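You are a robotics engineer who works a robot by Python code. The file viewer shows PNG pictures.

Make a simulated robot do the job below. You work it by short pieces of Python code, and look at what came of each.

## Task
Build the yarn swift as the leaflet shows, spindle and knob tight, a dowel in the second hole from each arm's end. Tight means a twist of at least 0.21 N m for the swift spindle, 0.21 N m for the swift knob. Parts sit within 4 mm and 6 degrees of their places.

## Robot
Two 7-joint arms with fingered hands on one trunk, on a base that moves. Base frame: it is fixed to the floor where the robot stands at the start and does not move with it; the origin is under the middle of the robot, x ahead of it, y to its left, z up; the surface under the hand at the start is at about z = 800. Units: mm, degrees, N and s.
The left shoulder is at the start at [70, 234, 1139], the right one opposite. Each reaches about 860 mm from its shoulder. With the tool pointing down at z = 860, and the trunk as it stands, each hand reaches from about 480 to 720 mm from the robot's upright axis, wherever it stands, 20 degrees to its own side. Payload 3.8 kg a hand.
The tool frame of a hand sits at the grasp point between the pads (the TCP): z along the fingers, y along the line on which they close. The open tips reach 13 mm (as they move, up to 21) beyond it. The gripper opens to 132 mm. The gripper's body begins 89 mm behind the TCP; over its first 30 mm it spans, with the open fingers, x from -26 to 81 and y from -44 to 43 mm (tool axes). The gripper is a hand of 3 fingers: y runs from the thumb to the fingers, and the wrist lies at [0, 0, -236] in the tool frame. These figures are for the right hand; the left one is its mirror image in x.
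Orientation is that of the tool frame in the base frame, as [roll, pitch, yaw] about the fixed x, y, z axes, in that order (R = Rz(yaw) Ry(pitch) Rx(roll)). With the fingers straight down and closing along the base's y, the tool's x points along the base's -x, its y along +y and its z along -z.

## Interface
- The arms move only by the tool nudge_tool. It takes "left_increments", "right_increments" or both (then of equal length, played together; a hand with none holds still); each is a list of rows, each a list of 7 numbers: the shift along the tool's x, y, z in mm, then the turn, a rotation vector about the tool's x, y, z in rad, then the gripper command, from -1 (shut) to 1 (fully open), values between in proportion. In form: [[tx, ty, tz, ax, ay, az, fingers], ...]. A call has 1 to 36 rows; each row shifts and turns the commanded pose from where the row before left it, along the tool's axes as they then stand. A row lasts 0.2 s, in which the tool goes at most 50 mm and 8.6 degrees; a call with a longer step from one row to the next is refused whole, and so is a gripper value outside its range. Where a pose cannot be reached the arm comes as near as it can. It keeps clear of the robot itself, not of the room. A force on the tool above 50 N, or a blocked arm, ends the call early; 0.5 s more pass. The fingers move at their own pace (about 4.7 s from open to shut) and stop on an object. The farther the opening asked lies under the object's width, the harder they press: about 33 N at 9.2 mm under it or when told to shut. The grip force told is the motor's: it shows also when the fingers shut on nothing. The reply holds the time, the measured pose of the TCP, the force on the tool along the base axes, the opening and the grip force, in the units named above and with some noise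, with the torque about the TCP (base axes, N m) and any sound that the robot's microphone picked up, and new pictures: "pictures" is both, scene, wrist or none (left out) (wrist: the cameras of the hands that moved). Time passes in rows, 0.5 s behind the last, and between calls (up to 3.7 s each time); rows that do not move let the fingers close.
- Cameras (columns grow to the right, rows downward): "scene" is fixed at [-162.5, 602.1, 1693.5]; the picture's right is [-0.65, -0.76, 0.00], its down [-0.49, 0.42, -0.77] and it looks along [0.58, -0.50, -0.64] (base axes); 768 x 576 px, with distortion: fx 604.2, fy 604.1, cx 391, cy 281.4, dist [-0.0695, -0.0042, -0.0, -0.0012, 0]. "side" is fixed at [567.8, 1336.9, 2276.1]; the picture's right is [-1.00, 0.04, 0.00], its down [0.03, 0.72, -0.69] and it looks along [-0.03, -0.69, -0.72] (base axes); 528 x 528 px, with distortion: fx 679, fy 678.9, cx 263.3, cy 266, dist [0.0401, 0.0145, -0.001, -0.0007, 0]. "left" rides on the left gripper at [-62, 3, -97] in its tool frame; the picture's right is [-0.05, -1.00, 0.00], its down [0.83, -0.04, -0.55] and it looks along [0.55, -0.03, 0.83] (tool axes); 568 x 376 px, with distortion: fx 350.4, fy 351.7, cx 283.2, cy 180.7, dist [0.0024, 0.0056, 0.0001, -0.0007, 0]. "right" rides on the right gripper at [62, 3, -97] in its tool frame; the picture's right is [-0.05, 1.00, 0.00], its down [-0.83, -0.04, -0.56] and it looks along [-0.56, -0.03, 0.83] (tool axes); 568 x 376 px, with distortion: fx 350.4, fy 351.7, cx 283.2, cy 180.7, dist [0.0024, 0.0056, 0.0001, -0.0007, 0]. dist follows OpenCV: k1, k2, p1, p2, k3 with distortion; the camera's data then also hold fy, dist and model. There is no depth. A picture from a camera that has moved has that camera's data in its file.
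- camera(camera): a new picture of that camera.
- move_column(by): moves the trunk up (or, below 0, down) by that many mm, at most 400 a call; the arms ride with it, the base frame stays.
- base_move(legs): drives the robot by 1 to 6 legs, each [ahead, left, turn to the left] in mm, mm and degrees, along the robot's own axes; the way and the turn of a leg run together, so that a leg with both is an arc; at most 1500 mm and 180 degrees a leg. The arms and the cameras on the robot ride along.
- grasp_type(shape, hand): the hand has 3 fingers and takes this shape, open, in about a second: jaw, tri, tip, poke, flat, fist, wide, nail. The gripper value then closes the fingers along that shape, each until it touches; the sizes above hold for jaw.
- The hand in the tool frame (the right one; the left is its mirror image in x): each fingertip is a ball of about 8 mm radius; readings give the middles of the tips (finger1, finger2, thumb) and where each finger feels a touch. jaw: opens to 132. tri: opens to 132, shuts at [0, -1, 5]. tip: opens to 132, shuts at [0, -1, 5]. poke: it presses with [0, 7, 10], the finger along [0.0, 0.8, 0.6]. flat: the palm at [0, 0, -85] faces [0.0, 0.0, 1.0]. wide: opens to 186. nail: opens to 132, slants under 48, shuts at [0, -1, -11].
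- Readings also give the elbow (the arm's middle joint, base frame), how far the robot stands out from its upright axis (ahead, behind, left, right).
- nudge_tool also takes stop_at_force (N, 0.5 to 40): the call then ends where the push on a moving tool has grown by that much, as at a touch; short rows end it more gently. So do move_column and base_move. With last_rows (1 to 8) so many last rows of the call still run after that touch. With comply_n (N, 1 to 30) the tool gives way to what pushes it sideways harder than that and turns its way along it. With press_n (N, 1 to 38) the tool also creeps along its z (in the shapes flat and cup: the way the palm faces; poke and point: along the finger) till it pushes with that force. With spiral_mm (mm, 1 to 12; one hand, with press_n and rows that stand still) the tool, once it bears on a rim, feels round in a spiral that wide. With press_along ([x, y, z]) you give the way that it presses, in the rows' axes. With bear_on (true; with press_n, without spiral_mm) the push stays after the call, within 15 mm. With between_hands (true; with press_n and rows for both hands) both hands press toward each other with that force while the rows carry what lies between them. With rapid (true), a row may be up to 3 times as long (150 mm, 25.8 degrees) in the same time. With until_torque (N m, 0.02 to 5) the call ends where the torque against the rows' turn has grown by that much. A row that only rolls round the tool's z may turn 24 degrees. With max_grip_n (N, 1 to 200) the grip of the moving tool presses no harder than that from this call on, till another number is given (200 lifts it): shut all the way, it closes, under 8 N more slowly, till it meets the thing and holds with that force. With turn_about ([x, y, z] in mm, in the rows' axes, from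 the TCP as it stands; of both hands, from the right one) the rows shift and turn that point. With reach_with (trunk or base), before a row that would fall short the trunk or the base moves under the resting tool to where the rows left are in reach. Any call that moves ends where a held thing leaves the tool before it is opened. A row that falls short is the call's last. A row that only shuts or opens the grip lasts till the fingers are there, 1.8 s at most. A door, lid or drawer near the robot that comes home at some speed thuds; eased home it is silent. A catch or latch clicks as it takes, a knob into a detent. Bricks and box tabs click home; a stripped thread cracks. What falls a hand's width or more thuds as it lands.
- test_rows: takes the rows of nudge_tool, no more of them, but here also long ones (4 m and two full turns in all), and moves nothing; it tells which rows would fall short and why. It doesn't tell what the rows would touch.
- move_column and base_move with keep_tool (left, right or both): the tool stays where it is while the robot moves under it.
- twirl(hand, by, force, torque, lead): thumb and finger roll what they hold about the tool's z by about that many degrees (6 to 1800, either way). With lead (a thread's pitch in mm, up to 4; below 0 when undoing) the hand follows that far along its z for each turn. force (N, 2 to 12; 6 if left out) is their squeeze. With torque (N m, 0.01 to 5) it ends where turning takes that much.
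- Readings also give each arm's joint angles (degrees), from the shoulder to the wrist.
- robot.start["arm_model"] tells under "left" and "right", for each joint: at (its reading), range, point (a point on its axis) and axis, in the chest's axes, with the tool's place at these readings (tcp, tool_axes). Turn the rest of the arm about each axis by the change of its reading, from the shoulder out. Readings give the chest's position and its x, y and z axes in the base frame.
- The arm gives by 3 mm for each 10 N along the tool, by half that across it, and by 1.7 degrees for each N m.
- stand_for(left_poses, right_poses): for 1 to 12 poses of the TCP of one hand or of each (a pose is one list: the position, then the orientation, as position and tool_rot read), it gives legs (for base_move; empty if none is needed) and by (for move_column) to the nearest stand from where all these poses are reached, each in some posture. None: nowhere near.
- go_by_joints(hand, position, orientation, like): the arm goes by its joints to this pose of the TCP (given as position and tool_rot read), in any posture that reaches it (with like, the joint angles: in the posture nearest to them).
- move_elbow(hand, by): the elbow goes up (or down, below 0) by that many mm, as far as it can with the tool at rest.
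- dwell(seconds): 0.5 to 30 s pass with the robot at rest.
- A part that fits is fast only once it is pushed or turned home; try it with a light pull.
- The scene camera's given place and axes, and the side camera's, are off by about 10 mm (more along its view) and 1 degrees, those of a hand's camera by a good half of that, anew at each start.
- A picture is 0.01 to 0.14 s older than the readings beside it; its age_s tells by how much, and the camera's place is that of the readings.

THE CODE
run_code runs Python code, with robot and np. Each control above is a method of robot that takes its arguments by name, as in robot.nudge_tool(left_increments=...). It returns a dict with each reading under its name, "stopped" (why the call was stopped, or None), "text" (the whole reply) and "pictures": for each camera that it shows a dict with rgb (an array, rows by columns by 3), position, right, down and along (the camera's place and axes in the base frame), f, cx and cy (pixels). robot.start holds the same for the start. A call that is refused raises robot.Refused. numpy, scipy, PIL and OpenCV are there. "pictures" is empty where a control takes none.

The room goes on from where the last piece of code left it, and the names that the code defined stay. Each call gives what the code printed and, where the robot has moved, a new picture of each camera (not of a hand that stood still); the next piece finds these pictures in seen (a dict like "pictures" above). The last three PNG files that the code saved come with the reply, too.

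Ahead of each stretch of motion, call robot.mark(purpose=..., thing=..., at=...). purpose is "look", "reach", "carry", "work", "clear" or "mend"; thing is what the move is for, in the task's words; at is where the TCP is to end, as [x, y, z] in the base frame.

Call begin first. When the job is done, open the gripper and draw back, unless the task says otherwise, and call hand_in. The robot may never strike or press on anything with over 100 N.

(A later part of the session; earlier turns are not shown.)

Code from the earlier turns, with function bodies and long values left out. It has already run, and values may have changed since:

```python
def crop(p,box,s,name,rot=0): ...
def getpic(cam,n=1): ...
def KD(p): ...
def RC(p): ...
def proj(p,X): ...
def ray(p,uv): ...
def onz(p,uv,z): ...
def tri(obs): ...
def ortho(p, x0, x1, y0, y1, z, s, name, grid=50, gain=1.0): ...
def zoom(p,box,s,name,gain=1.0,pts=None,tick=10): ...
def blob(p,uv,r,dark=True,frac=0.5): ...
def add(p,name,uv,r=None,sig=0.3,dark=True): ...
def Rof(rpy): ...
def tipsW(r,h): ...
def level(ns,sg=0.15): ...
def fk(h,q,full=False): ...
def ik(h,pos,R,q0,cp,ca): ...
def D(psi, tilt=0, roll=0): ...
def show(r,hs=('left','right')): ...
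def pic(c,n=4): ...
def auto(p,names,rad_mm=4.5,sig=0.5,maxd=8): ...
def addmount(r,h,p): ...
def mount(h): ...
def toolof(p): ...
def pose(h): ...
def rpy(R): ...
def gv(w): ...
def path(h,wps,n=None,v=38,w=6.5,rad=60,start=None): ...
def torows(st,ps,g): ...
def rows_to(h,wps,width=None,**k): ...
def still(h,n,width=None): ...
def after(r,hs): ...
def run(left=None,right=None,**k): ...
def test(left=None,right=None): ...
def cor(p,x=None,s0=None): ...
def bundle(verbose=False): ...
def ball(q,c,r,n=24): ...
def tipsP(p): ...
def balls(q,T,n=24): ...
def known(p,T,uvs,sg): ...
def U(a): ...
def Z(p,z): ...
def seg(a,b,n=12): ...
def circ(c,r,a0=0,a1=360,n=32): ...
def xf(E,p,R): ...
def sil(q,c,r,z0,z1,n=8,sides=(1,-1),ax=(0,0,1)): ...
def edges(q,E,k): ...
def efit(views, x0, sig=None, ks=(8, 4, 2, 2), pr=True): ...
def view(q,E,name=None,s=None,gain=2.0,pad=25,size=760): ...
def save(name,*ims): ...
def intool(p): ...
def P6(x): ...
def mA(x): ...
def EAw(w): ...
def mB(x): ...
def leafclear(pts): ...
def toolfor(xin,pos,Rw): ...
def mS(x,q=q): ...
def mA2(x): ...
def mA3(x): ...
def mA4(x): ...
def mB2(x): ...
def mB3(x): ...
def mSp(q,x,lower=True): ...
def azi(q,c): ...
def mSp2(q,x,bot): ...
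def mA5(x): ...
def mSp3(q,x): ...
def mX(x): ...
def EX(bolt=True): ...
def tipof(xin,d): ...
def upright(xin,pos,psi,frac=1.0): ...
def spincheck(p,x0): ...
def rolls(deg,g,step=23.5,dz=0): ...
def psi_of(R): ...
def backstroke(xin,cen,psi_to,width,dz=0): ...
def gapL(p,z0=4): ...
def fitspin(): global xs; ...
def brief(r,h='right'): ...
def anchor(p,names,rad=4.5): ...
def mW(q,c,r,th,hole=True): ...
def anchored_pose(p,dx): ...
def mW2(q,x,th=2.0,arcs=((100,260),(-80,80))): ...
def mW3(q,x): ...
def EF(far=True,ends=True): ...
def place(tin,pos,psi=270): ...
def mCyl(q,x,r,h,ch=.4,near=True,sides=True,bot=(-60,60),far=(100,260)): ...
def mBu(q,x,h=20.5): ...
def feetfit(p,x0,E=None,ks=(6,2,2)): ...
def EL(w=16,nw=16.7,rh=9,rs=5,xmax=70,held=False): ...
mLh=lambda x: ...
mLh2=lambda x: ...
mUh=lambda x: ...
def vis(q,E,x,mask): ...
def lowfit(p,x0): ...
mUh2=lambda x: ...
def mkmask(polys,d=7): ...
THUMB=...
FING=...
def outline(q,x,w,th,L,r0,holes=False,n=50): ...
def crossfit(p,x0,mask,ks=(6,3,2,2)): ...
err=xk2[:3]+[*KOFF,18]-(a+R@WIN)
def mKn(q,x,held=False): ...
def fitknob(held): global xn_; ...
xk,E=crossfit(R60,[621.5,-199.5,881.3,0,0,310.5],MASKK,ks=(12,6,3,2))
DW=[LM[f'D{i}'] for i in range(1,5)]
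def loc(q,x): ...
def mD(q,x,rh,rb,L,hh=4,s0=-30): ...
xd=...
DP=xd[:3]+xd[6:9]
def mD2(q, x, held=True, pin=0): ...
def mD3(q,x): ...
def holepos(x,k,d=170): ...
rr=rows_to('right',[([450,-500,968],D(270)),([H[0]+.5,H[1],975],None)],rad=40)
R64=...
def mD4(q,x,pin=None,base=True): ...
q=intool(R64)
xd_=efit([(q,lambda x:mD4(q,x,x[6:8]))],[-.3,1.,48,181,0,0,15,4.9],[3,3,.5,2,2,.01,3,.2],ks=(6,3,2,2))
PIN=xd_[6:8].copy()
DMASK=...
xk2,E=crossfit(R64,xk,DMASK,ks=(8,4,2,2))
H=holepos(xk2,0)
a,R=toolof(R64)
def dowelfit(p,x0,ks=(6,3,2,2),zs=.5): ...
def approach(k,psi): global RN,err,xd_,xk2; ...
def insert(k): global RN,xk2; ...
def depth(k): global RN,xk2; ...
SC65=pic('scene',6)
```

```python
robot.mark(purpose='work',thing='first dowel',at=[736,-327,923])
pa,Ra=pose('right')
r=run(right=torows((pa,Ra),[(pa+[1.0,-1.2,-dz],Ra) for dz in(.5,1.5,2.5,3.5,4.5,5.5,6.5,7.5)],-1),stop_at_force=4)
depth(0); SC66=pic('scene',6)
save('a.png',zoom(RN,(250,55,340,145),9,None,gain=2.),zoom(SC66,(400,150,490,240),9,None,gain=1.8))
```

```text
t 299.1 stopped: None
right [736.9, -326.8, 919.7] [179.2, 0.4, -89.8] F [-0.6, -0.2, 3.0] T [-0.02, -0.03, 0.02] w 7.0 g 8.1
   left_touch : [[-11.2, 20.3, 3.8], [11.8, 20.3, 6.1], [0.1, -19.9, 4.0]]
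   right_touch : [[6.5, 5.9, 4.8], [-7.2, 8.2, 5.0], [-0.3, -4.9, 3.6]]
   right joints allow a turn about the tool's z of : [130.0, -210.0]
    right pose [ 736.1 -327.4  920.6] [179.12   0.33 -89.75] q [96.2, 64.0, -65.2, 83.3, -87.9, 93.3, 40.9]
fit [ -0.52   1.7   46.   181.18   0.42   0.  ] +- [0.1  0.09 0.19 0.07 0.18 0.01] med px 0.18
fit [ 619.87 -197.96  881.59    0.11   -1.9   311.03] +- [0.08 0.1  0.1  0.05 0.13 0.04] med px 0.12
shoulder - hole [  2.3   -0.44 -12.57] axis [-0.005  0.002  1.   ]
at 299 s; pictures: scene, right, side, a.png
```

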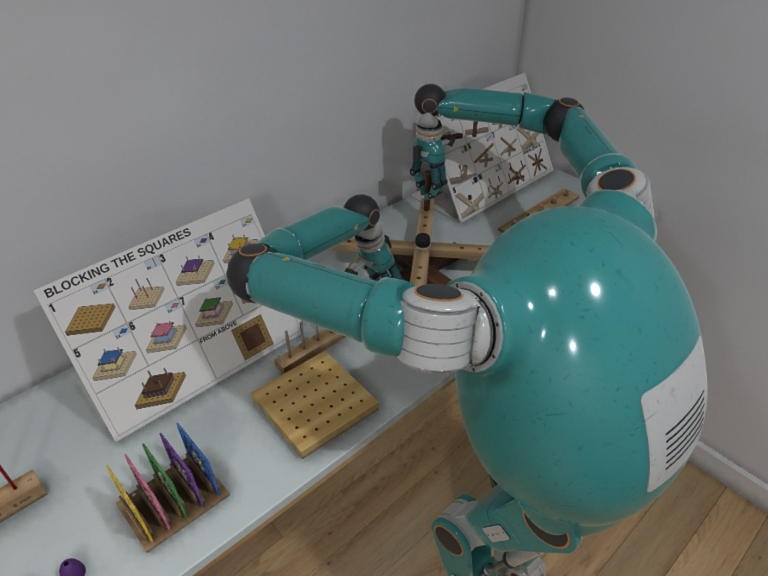

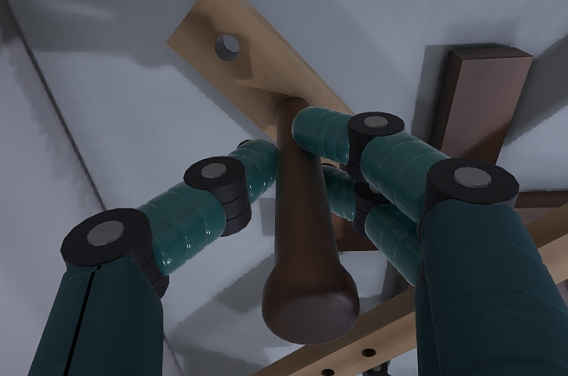

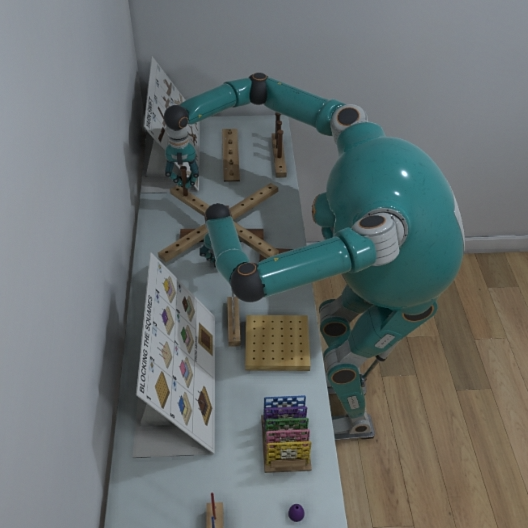

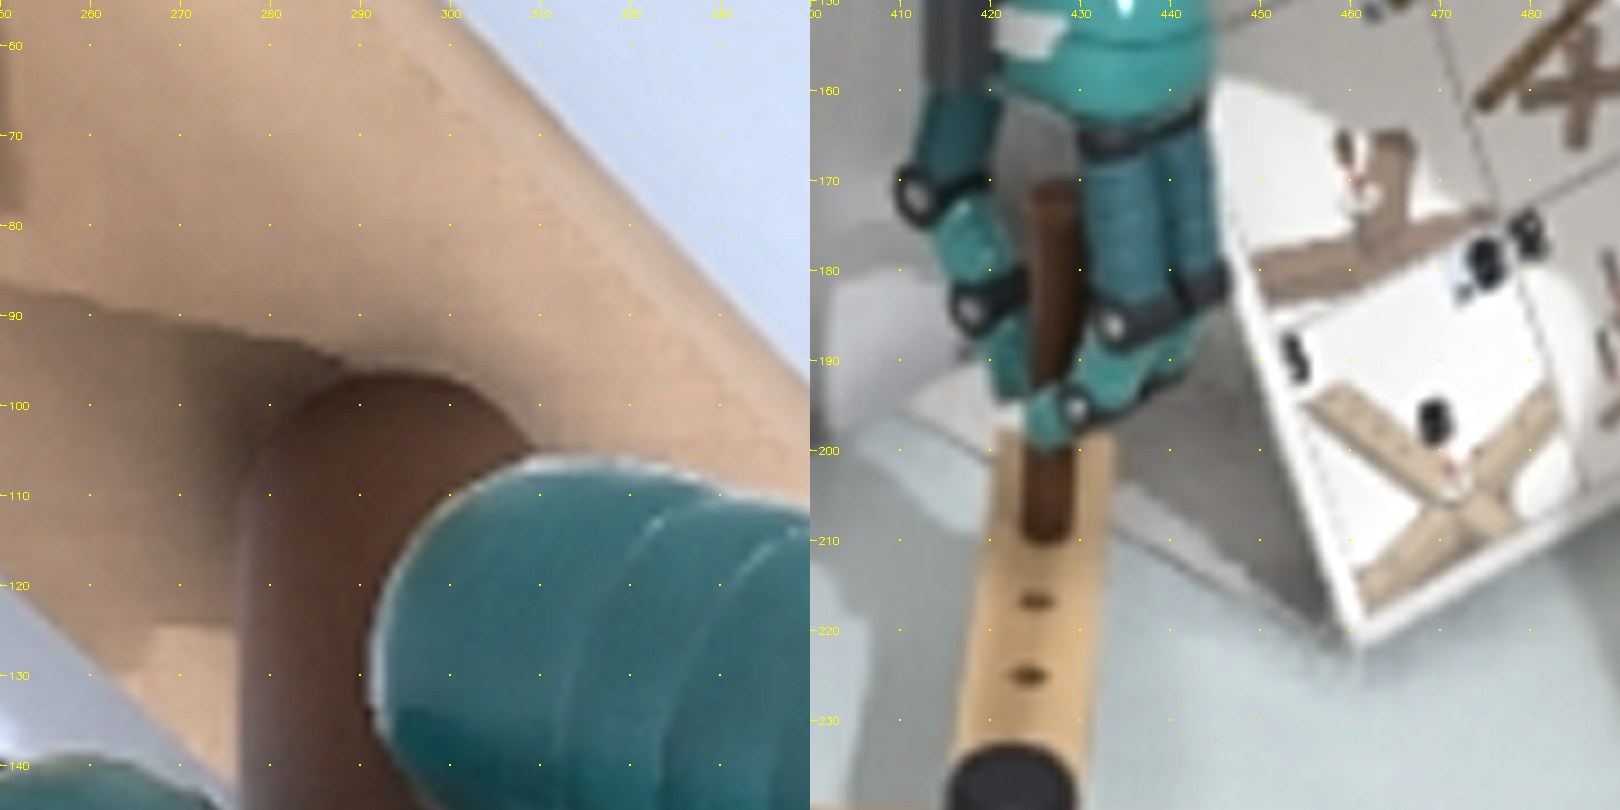

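```python
def crossfit2(p,x0,mask,ks=(6,3,2,2),pr=True):
    q=cor(p); E=vis(q,outline(q,x0,17,18,230,32,True),x0,mask); x=efit([(q,lambda x:xf(E,*P6(x)))],x0,[3,3,1.5,3,3,3],ks=ks,pr=pr); return x,E
xk3,E=crossfit2(RN,[620.5,-198.5,882.3,-.2,2.7,311.7],DMASK,ks=(8,5,3,2,2)); a,R=toolof(RN)
q=intool(RN); x=efit([(q,lambda x:mD4(q,x))],xd_[:6],[.5,3,4,2,2,.01],ks=(6,3,2,2))
print('shoulder - hole',(a+R@x[:3]-holepos(xk3,0)).round(2))
q=cor(RN); H=holepos(xk3,0); az=azi(q,H)
g=efit([(q,lambda g:circ(H+[g[1],0,g[0]+.3],7.9,az-60,az+60,14))],[0,0],[5,1],ks=(4,2,2))
qs=cor(SC66); print('scene holes',[ (blob(SC66,u,3)-u).round(2) for u in proj(qs,[holepos(xk3,0,d) for d in(90,130)])])
az2=azi(qs,H)
save('a.png',view(q,np.vstack([xf(E,*P6(xk3)),circ(H+[0,0,.3],7.9,az-60,az+60,14)])),view(qs,np.vstack([circ(H,8,az2-90,az2+90,14),circ(holepos(xk3,0,130),5,n=12),circ(holepos(xk3,0,90),5,n=12)]),pad=6,gain=1.8))
```

```text
fit [ 620.95 -199.42  883.1    -0.55    3.82  311.9 ] +- [0.07 0.1  0.09 0.05 0.09 0.04] med px 0.12
fit [ -0.52   1.7   46.   181.18   0.42   0.  ] +- [0.1  0.09 0.19 0.07 0.18 0.01] med px 0.18
shoulder - hole [-0.53 -0.9   2.88]
fit [ 0.36 -0.41] +- [0.17 0.11] med px 0.05
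scene holes [array([0.32, 0.41]), array([0.17, 0.25])]
at 299 s; pictures: a.png
```

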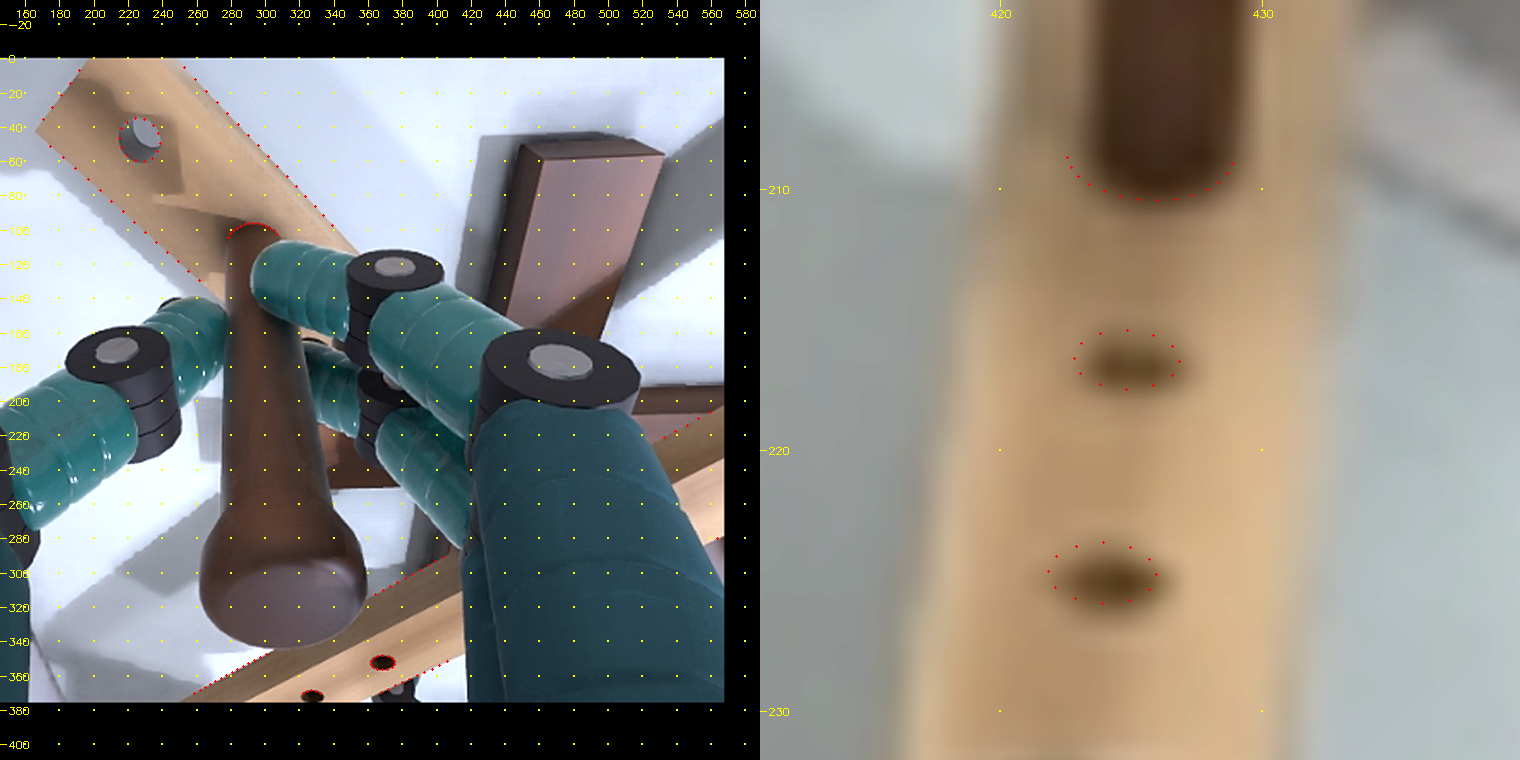

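```python
robot.mark(purpose='clear',thing='first dowel',at=[736,-327,1015])
pa,Ra=pose('right')
r=run(right=torows((pa,Ra),[(pa+[0,0,4],Ra),(pa+[0,0,8.5],Ra)],-1)+still('right',1,34))
R66=pic('right')
OMASK=mkmask([THUMB,FING,[(272,90),(314,90),(345,260),(365,300),(358,338),(310,350),(255,335),(245,295),(265,260)]],5)
xk2,E=crossfit2(R66,[620.7,-199,882,-.3,.3,311.8],OMASK,ks=(10,5,3,2,2))
def standfit(p,xk_,k):
    q=cor(p); H=holepos(xk_,k); az=azi(q,H)
    g=efit([(q,lambda g:circ(H+U(az+90)*g[1]+[0,0,g[0]+.3],7.9,az-60,az+60,14))],[0,0],[5,1],ks=(4,2,2),pr=False)
    x=efit([(q,lambda x:mD3(q,[*H,x[0],x[1],0]))],[0,0],[3,3],ks=(12,5,2,2),pr=False)
    print('gap, side',g.round(2),'tilt',x.round(2)); return np.vstack([mD3(q,[*H,*x,0]),circ(H+[0,0,.3],7.9,az-60,az+60,14)])
Ed=standfit(R66,xk2,0)
save('a.png',view(cor(R66),np.vstack([xf(E,*P6(xk2)),Ed])))
```

```text
t 300.7 stopped: None
right [736.8, -327.9, 926.6] [179.1, 0.4, -89.8] F [0.0, -0.7, 0.2] T [0.0, 0.03, -0.02] w 33.8 g 0.1
   left_touch : [[-10.9, 19.9, 3.9], [11.5, 20.7, 5.0], [-0.2, -20.7, 4.0]]
   right joints allow a turn about the tool's z of : [130.0, -210.0]
    right pose [ 736.9 -328.5  927.4] [179.07   0.34 -89.74] q [96.8, 64.2, -65.0, 83.2, -87.5, 94.1, 40.7]
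fit [ 620.82 -199.17  881.85   -0.45   -0.08  311.97] +- [0.06 0.08 0.12 0.06 0.08 0.03] med px 0.11
gap, side [-0.73 -0.22] tilt [-3.12 -0.27]
at 301 s; pictures: scene, right, side, a.png
```

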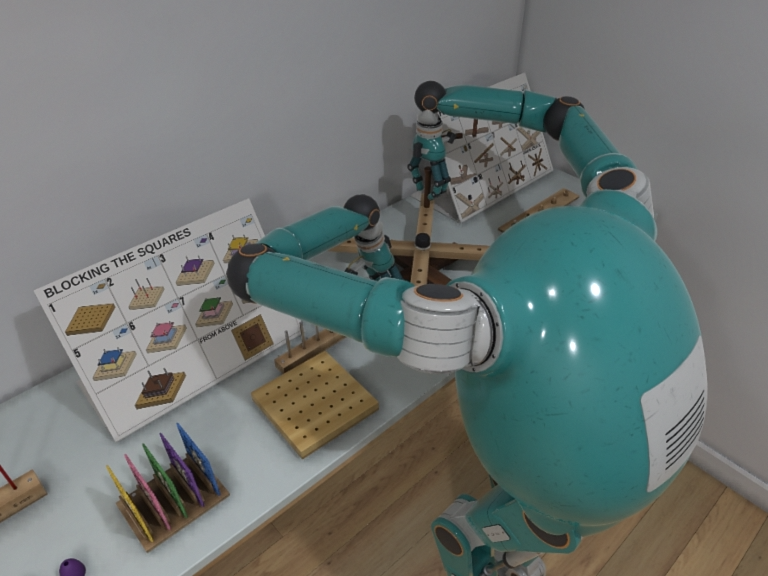

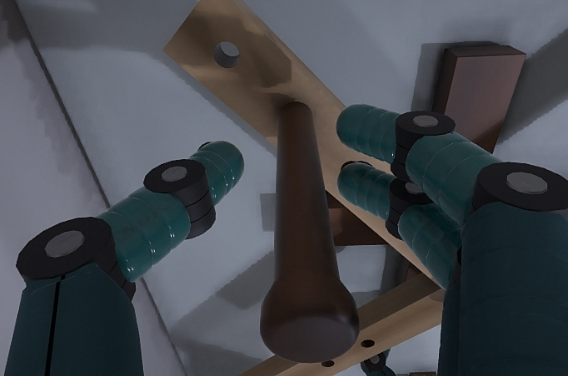

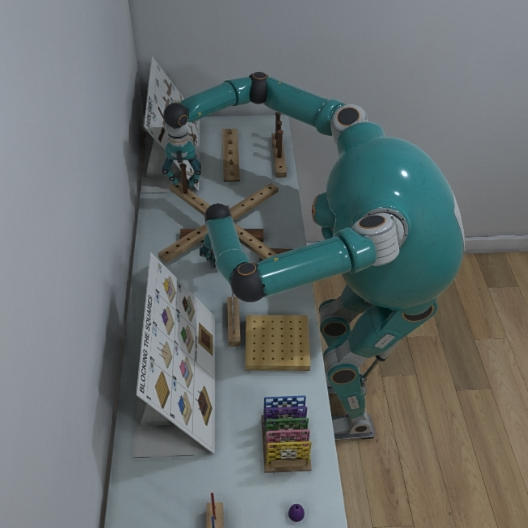

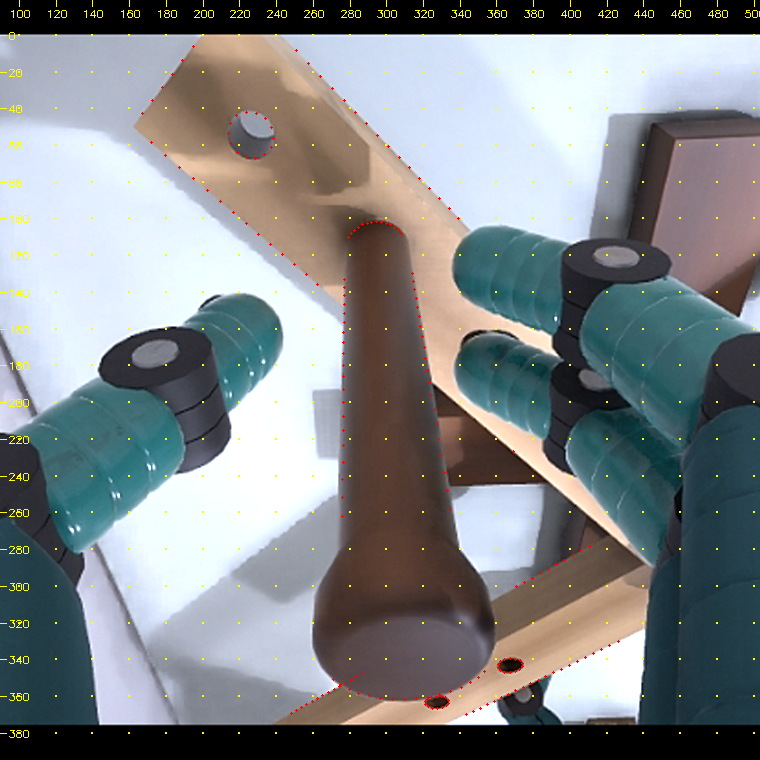

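```python
def to_dowel(i,via=None):
    global RN,DP
    pa,Ra=pose('right')
    rr=rows_to('right',[(Z(pa,1045),None)]+(via or [])+[(Z(DW[i]+[2,0,0],968),D(270))],rad=30,width=36)
    if not test(right=rr+[[0,0,97,0,0,0,0]]): return False
    robot.mark(purpose='reach',thing=['first','second','third','fourth'][i]+' dowel',at=Z(DW[i],872).tolist())
    r=run(right=rr)
    RN=pic('right'); q=cor(RN)
    x=efit([(q,lambda x:mD(q,[*x,0,0,0],*xd[3:6]))],Z(DW[i],930),[3,3,1],ks=(9,4,2,2)); DP=x
    return view(q,mD(q,[*x,0,0,0],*xd[3:6]),gain=2.5)
im=to_dowel(1)
SC67=pic('scene',8); SD67=pic('side',8); H=holepos(xk2,0)
def mD5(q,x,L):
    p,R,ql,a=loc(q,x); return xf(np.vstack([circ((0,0,L),10.3,a+110,a+250,10),sil(ql,(0,0,0),7.9,6,90,14),circ((0,0,.3),7.9,a-60,a+60,8)]),p,R)
qs=[cor(R66),cor(SC67),cor(SD67)]
x=efit([(q,lambda x,q=q,i=i:mD5(q,[*(H+x[3+3*i:6+3*i]),x[0],x[1],0],x[2])) for i,q in enumerate(qs)],[0,0,110]+[0]*9,[3,3,5]+[.3]*3+[1.5]*6,ks=(4,2,2))
if im is not False: save('a.png',im,view(qs[1],mD5(qs[1],[*(H+x[6:9]),x[0],x[1],0],x[2]),pad=8,gain=1.8))
```

```text
every row is in reach
right fingertips at the last pose, as now bent (base frame): [[395.0, -589.0, 867.0], [395.0, -565.0, 867.0], [446.0, -577.0, 868.0]]
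t 304.9 stopped: None
right [420.9, -578.5, 968.3] [179.9, -0.1, -89.7] F [0.4, -0.2, 0.4] T [-0.02, 0.0, 0.0] w 36.2 g 0.0
   left_touch : [[-11.3, 19.9, 4.3], [12.2, 19.6, 5.2], [0.6, -19.7, 3.7]]
   right joints allow a turn about the tool's z of : [170.0, -180.0]
    right pose [ 419.4 -577.1  968.2] [179.85  -0.06 -89.84] q [86.3, 140.8, -77.6, 125.9, -67.4, 74.6, 4.6]
fit [ 417.76 -579.22  930.  ] +- [0.05 0.18 0.41] med px 0.25
fit [ -2.06  -0.08 108.52  -0.19  -0.49   0.32  -1.62  -0.95  -2.11  -2.07  -0.36  -0.12] +- [0.24 0.07 0.25 0.06 0.12 0.25 0.91 0.95 0.83 0.32 1.18 0.99] med px 0.25
at 305 s; pictures: scene, right, side, a.png
```

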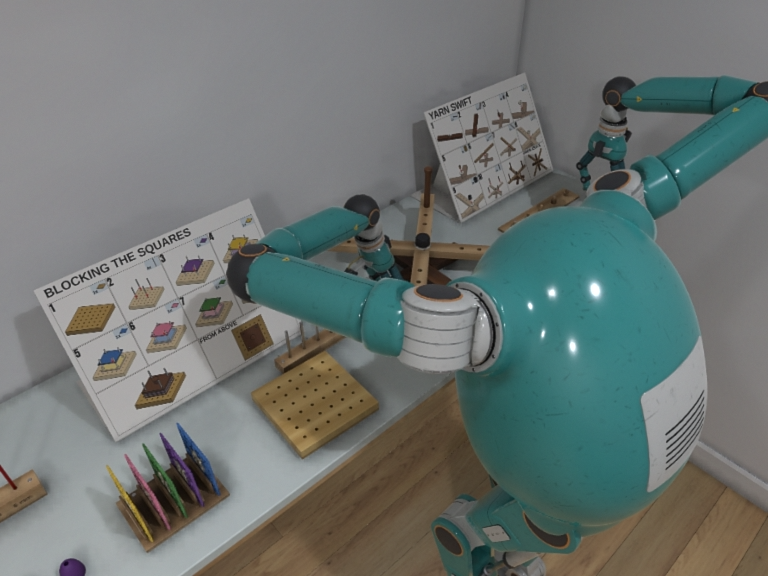

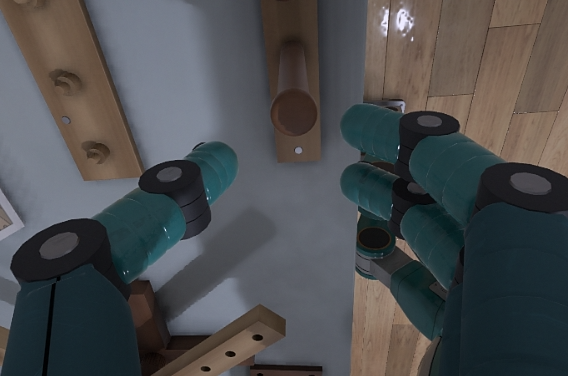

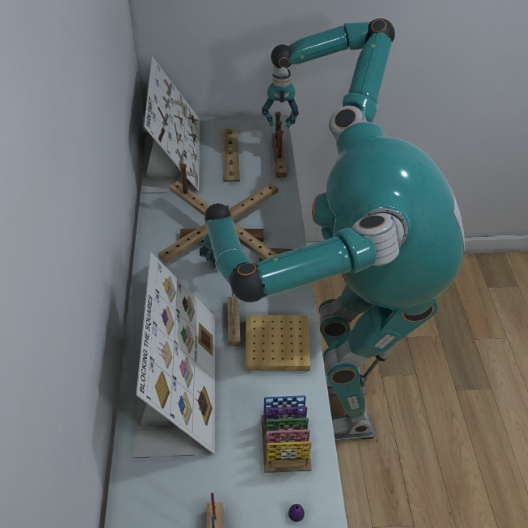

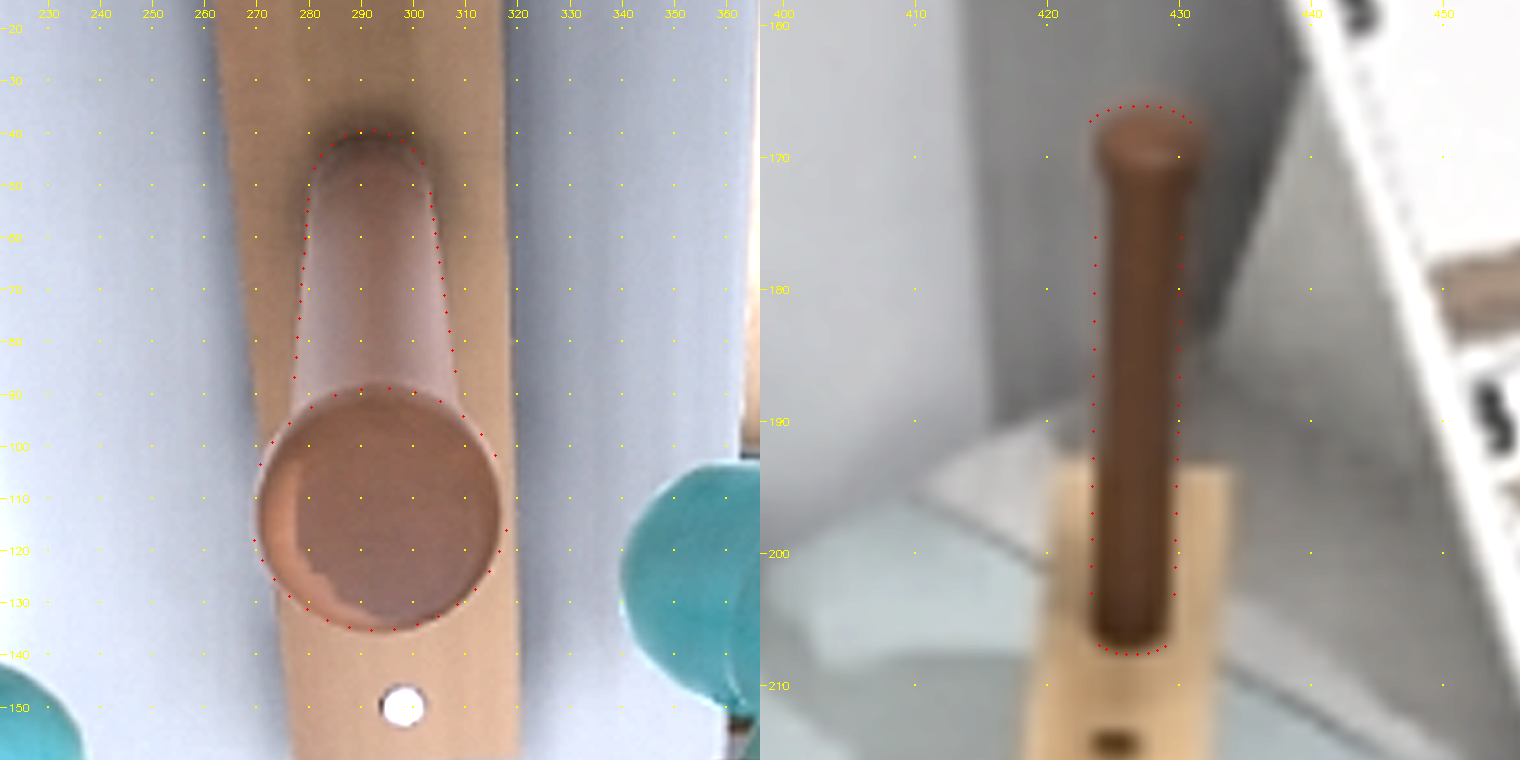

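```python
import inspect
print(pose('right'), pose('left'), DP, DW)
ps=pic('scene'); pd_=pic('side'); pr=pic('right')
from PIL import Image
Image.fromarray(np.asarray(ps['rgb']).astype('uint8')).save('s.png')
Image.fromarray(np.asarray(pd_['rgb']).astype('uint8')).save('d.png')
Image.fromarray(np.asarray(pr['rgb']).astype('uint8')).save('r.png')
```

```text
(array([ 419.37080468, -577.12526514,  968.22988549]), array([[ 0.00285454, -0.99999245, -0.00263674],
       [-0.99999541, -0.00285184, -0.00102606],
       [ 0.00101853,  0.00263966, -0.999996  ]])) (array([621.26176231, -86.55004928, 817.73932178]), array([[-0.01528905, -0.99987343, -0.00440076],
       [-0.96416472,  0.01590861, -0.26482696],
       [ 0.26486345,  0.00019411, -0.96428591]])) [ 417.76027408 -579.2198651   930.00045075] [array([ 417.5910512 , -524.14836855,  927.9862927 ]), array([ 418.58047869, -578.95425388,  927.98933821]), array([ 419.34890346, -633.70297357,  927.98827229]), array([ 420.01705895, -688.05440183,  927.99053138])]
at 305 s; pictures: s.png, d.png, r.png
```

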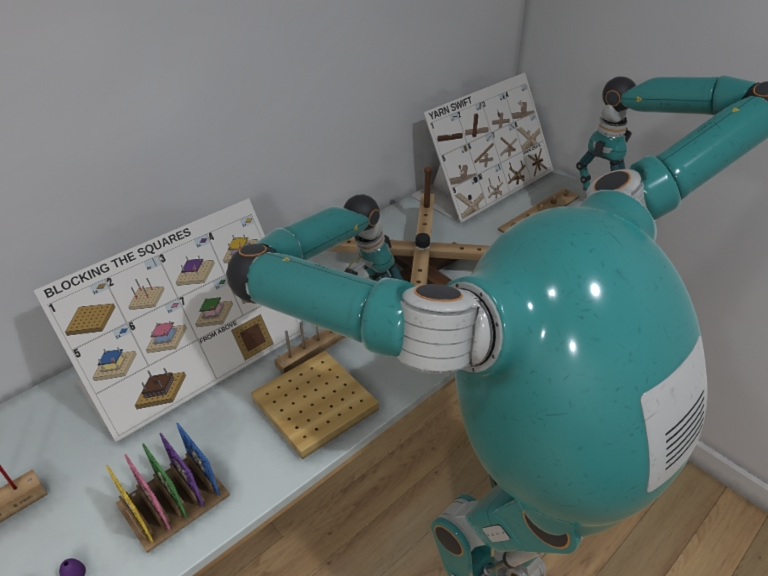

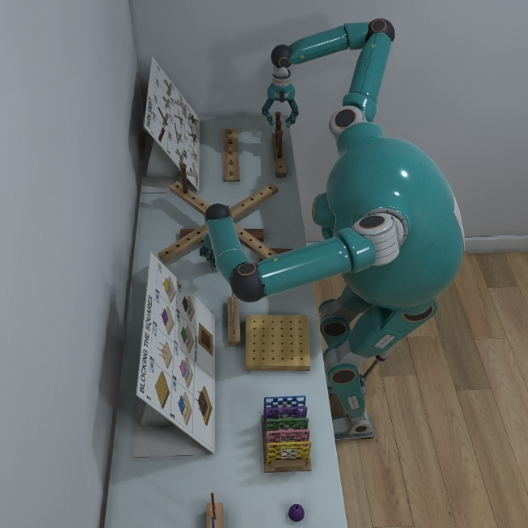

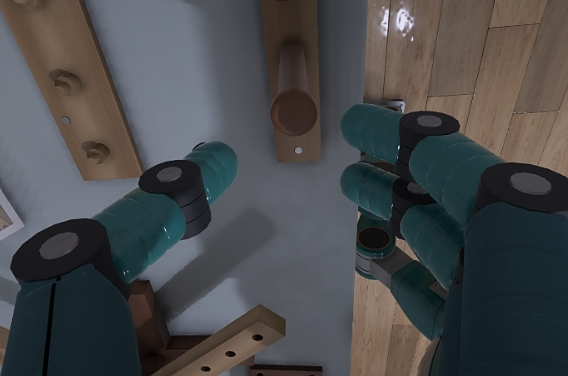

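```python
H=holepos(xk2,1); print(H)
rr=rows_to('right',[([450,-500,985],D(270)),([600,-260,1000],None),([H[0]+.5,H[1],975],None),([H[0]+.5,H[1],925],None)],rad=40)
print(len(rr), test(right=rr))
H=holepos(xk2,2); print(H)
rr=rows_to('right',[([450,-500,985],D(270)),([H[0]+.5,H[1],975],None),([H[0]+.5,H[1],925],None)],rad=40)
print(len(rr), test(right=rr))
pT,RT_=place([-.3,1.6,-59],DP); print(pT)
r=run(right=rows_to('right',[(pT+[0,0,78],RT_),(pT,None)],n=6,rad=6))
RN=pic('right'); q=intool(RN); x=efit([(q,lambda x:mD3(q,x))],[-.3,1.6,48,180,0,0],[3,3,.7,.3,.2,.01],ks=(10,5,2,2)); print(x)
```

```text
[747.2041303  -85.48368859 880.50341673]
every row is in reach
right fingertips at the last pose, as now bent (base frame): [[724.0, -98.0, 920.0], [724.0, -74.0, 920.0], [777.0, -87.0, 921.0]]
23 True
[507.12622981 -72.77947813 881.60101972]
every row is in reach
right fingertips at the last pose, as now bent (base frame): [[484.0, -85.0, 920.0], [484.0, -61.0, 920.0], [537.0, -73.0, 921.0]]
20 True
[ 419.36027408 -579.5198651   871.00045075]
t 306.4 stopped: None
right [420.7, -579.7, 870.7] [179.9, -0.1, -90.4] F [0.3, -0.3, 0.0] T [-0.03, 0.01, 0.03] w 36.2 g 0.1
   left_touch : [[-11.1, 20.5, 4.0], [11.2, 20.2, 5.0], [0.0, -19.7, 4.1]]
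   right joints allow a turn about the tool's z of : [160.0, -180.0]
    right pose [ 419.2 -579.6  871.2] [179.93   0.02 -90.36] q [80.8, 133.6, -91.1, 127.4, -78.5, 56.9, 9.5]
fit [ -2.71   1.18  46.3  179.89  -0.04   0.  ] +- [0.29 0.07 0.16 0.07 0.19 0.01] med px 0.29
[ -2.70601412   1.17858406  46.29571457 179.88743479  -0.03827256   0.00000011]
at 306 s; pictures: scene, right, side
```

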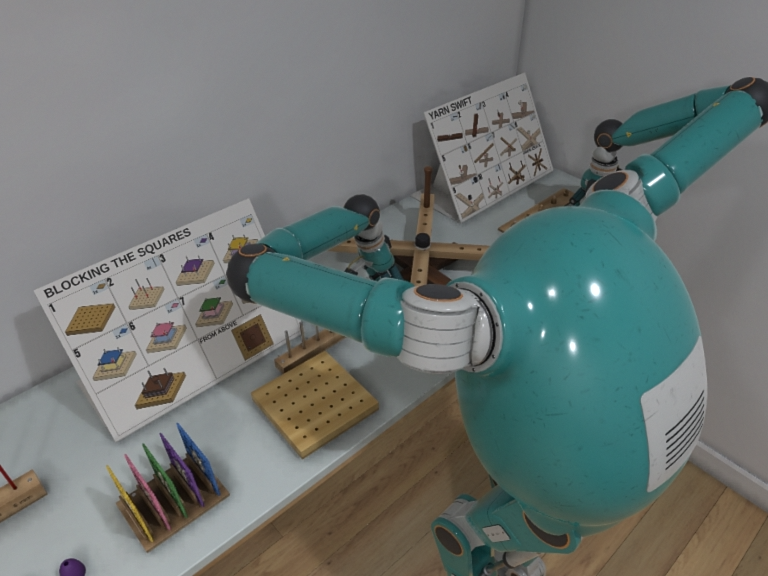

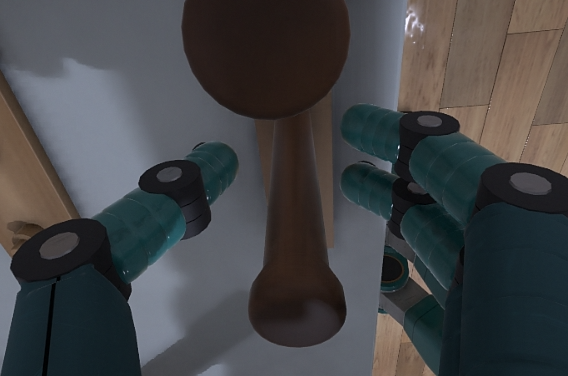

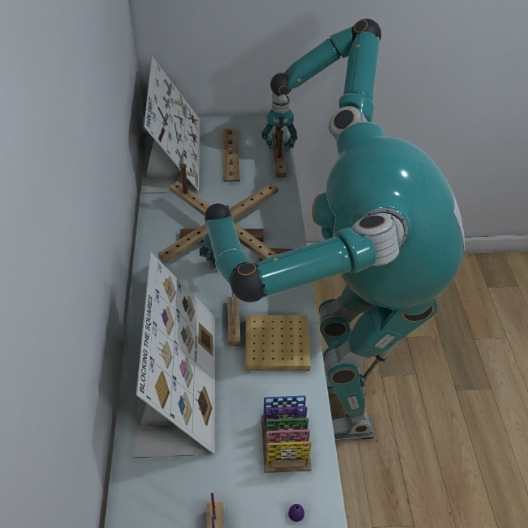

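```python
e=np.clip([x[0]+.3,x[1]-1.6],-1.5,1.5)*.7
r=run(right=[[*e,0,0,0,0,gv(26)]]+still('right',3,0),max_grip_n=8)
RN=pic('right'); q=intool(RN); x=efit([(q,lambda x:mD3(q,x))],[-.3,1.6,47,180,0,0],[3,3,.7,1,1,.01],ks=(10,5,2,2))
```

```text
t 308.5 stopped: None
right [420.1, -578.2, 871.3] [179.9, -0.1, -90.3] F [-0.9, 0.0, -0.2] T [0.02, 0.01, -0.03] w 8.5 g 7.6
   left_mean force : [-0.14, 0.14, 0.63]
   left_touch : [[-9.8, 20.2, 4.2], [12.5, 20.4, 5.4], [0.0, -20.0, 3.9]]
   right_mean force : [-0.45, -0.01, 0.02]
   right_touch : [[5.5, 7.5, 4.2], [-7.3, 7.8, 5.0], [-0.5, -4.7, 3.7]]
   right joints allow a turn about the tool's z of : [160.0, -180.0]
    right pose [ 420.  -578.2  871.3] [179.91  -0.16 -90.37] q [80.8, 133.5, -90.9, 127.5, -78.5, 56.9, 9.8]
fit [ -0.49   2.08  45.16 180.95   0.43   0.  ] +- [0.68 0.09 0.22 0.08 0.59 0.01] med px 0.15
at 309 s; pictures: scene, right, side
```

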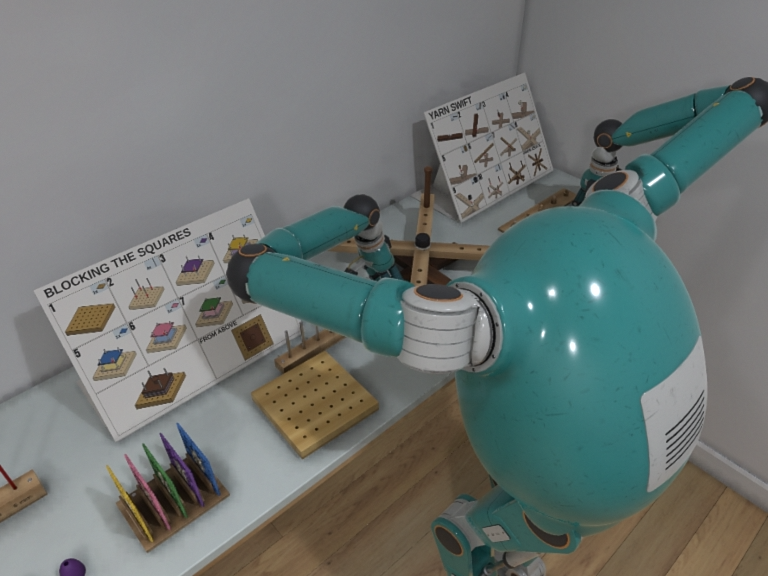

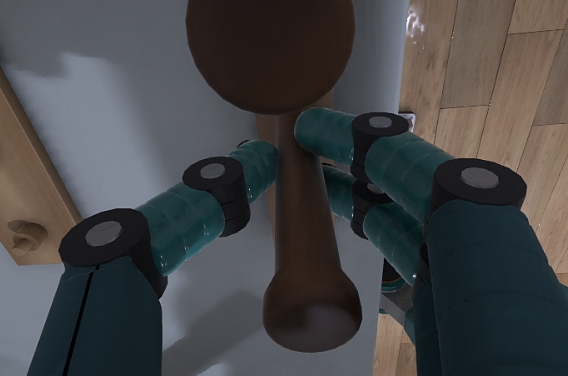

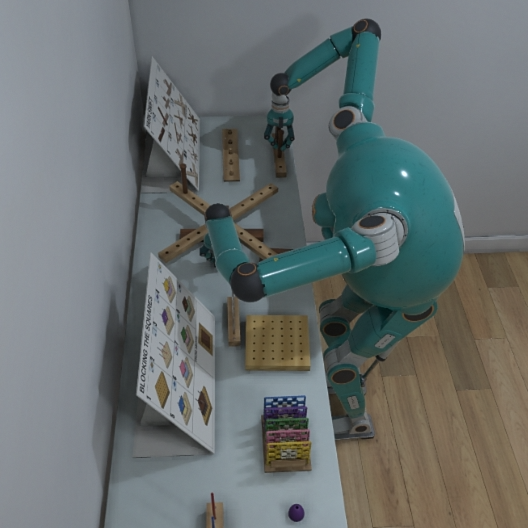

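```python
H=holepos(xk2,1)
robot.mark(purpose='carry',thing='second dowel',at=[float(H[0]),float(H[1]),927.])
pa,Ra=pose('right')
lift=torows((pa,Ra),[(pa+[0,0,dz],Ra) for dz in(2,6,11,16,21,26)],-1)
st=(pa+[0,0,26],Ra)
rr=rows_to('right',[(pa+[3,15,70],None),([460,-480,985],D(270)),([730,-190,990],None),([H[0]+.5,H[1],975],None)],rad=40,start=st)
print(len(lift),len(rr)); print(np.array(lift+rr).round(2)[:10])
ok=test(right=lift+rr)
if ok:
    r=run(right=lift+rr)
    p=pic('right'); xd_=dowelfit(p,[-.5,1.5,46.3,181,0,0]); xk2,E=crossfit(p,xk2,DMASK,ks=(8,4,2,2)); print(xk2)
```

```text
6 23
[[  0.01   0.    -2.     0.     0.     0.    -1.  ]
 [  0.01   0.01  -4.     0.     0.     0.    -1.  ]
 [  0.01   0.01  -5.     0.     0.     0.    -1.  ]
 [  0.01   0.01  -5.     0.     0.     0.    -1.  ]
 [  0.01   0.01  -5.     0.     0.     0.    -1.  ]
 [  0.01   0.01  -5.     0.     0.     0.    -1.  ]
 [ -1.05  -0.2   -3.1    0.    -0.    -0.    -1.  ]
 [ -3.15  -0.6   -9.3    0.     0.     0.    -1.  ]
 [ -5.45  -1.12 -15.29   0.     0.     0.    -1.  ]
 [-11.75  -4.01 -17.26   0.    -0.    -0.    -1.  ]]
every row is in reach
right fingertips at the last pose, as now bent (base frame): [[737.0, -97.0, 973.0], [735.0, -73.0, 972.0], [759.0, -85.0, 974.0]]
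t 314.6 stopped: None
right [745.7, -85.3, 976.4] [-179.8, 0.2, -89.8] F [-0.8, -0.2, 0.0] T [-0.02, -0.02, 0.02] w 8.2 g 7.8
   left_touch : [[-11.5, 19.0, 3.9], [11.1, 19.8, 5.1], [-0.7, -20.6, 4.1]]
   right_touch : [[6.4, 6.5, 4.6], [-6.5, 7.7, 5.2], [0.6, -5.3, 3.9]]
   right joints allow a turn about the tool's z of : [110.0, -220.0]
    right pose [745.4 -84.7 976.8] [-179.76    0.06  -89.84] q [112.7, 31.8, -67.8, 64.2, -88.5, 98.3, 57.0]
fit [ -0.15   0.55  44.7  182.82   0.8    0.  ] +- [0.1  0.05 0.19 0.06 0.17 0.01] med px 0.25
fit [ 620.57 -197.19  881.48   -0.19    0.1   312.01] +- [0.17 0.22 0.71 0.19 0.21 0.08] med px 0.12
[ 620.57077519 -197.19194182  881.48295256   -0.1888881     0.09964109  312.00774958]
at 315 s; pictures: scene, right, side
```

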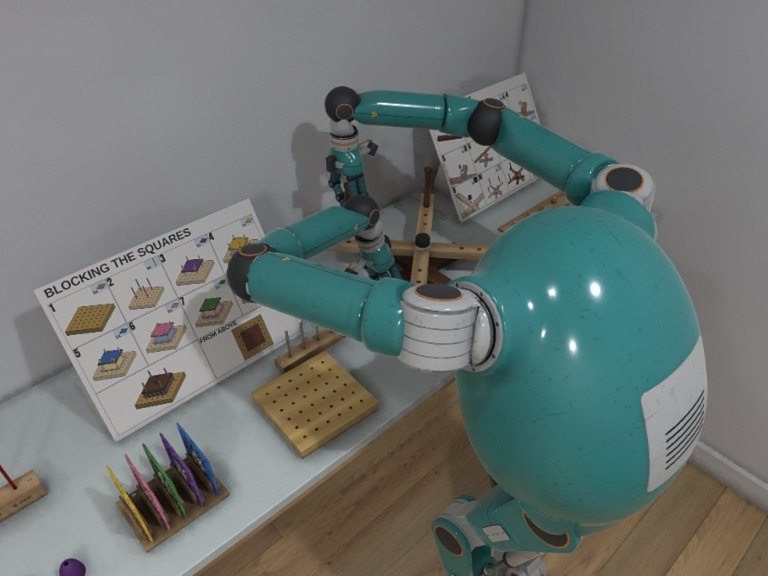

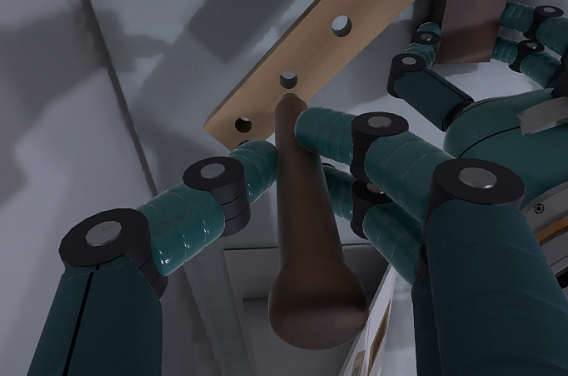

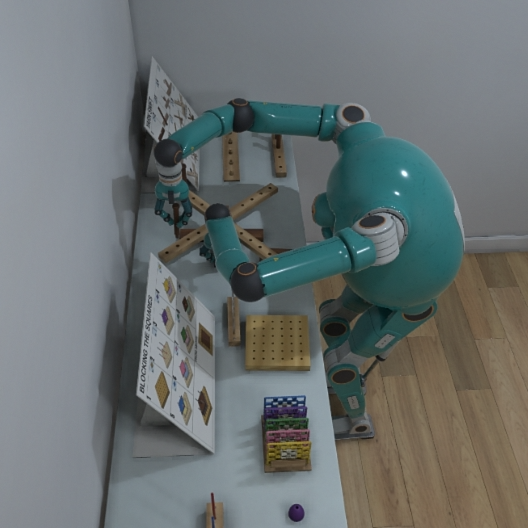

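```python
approach(1,270)
q=cor(RN)
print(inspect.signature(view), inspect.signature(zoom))
save('z.png',zoom(RN,(220,50,360,170),6,'z0.png',gain=2.0))
```

```text
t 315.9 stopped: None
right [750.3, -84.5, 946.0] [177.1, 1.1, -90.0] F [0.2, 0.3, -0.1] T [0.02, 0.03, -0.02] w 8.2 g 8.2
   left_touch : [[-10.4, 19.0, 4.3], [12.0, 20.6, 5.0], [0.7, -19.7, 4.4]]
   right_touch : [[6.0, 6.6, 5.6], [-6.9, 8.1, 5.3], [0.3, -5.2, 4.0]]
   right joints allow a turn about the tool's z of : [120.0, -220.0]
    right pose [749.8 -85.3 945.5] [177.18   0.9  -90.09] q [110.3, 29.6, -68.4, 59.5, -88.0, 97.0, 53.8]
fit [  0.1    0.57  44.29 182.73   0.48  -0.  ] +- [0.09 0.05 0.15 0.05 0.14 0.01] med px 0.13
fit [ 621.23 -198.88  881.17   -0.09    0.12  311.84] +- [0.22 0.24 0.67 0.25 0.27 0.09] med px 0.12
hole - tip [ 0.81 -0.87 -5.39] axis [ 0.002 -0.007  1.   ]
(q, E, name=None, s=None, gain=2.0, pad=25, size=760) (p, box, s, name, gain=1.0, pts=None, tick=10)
at 316 s; pictures: scene, right, side, z0.png, z.png
```

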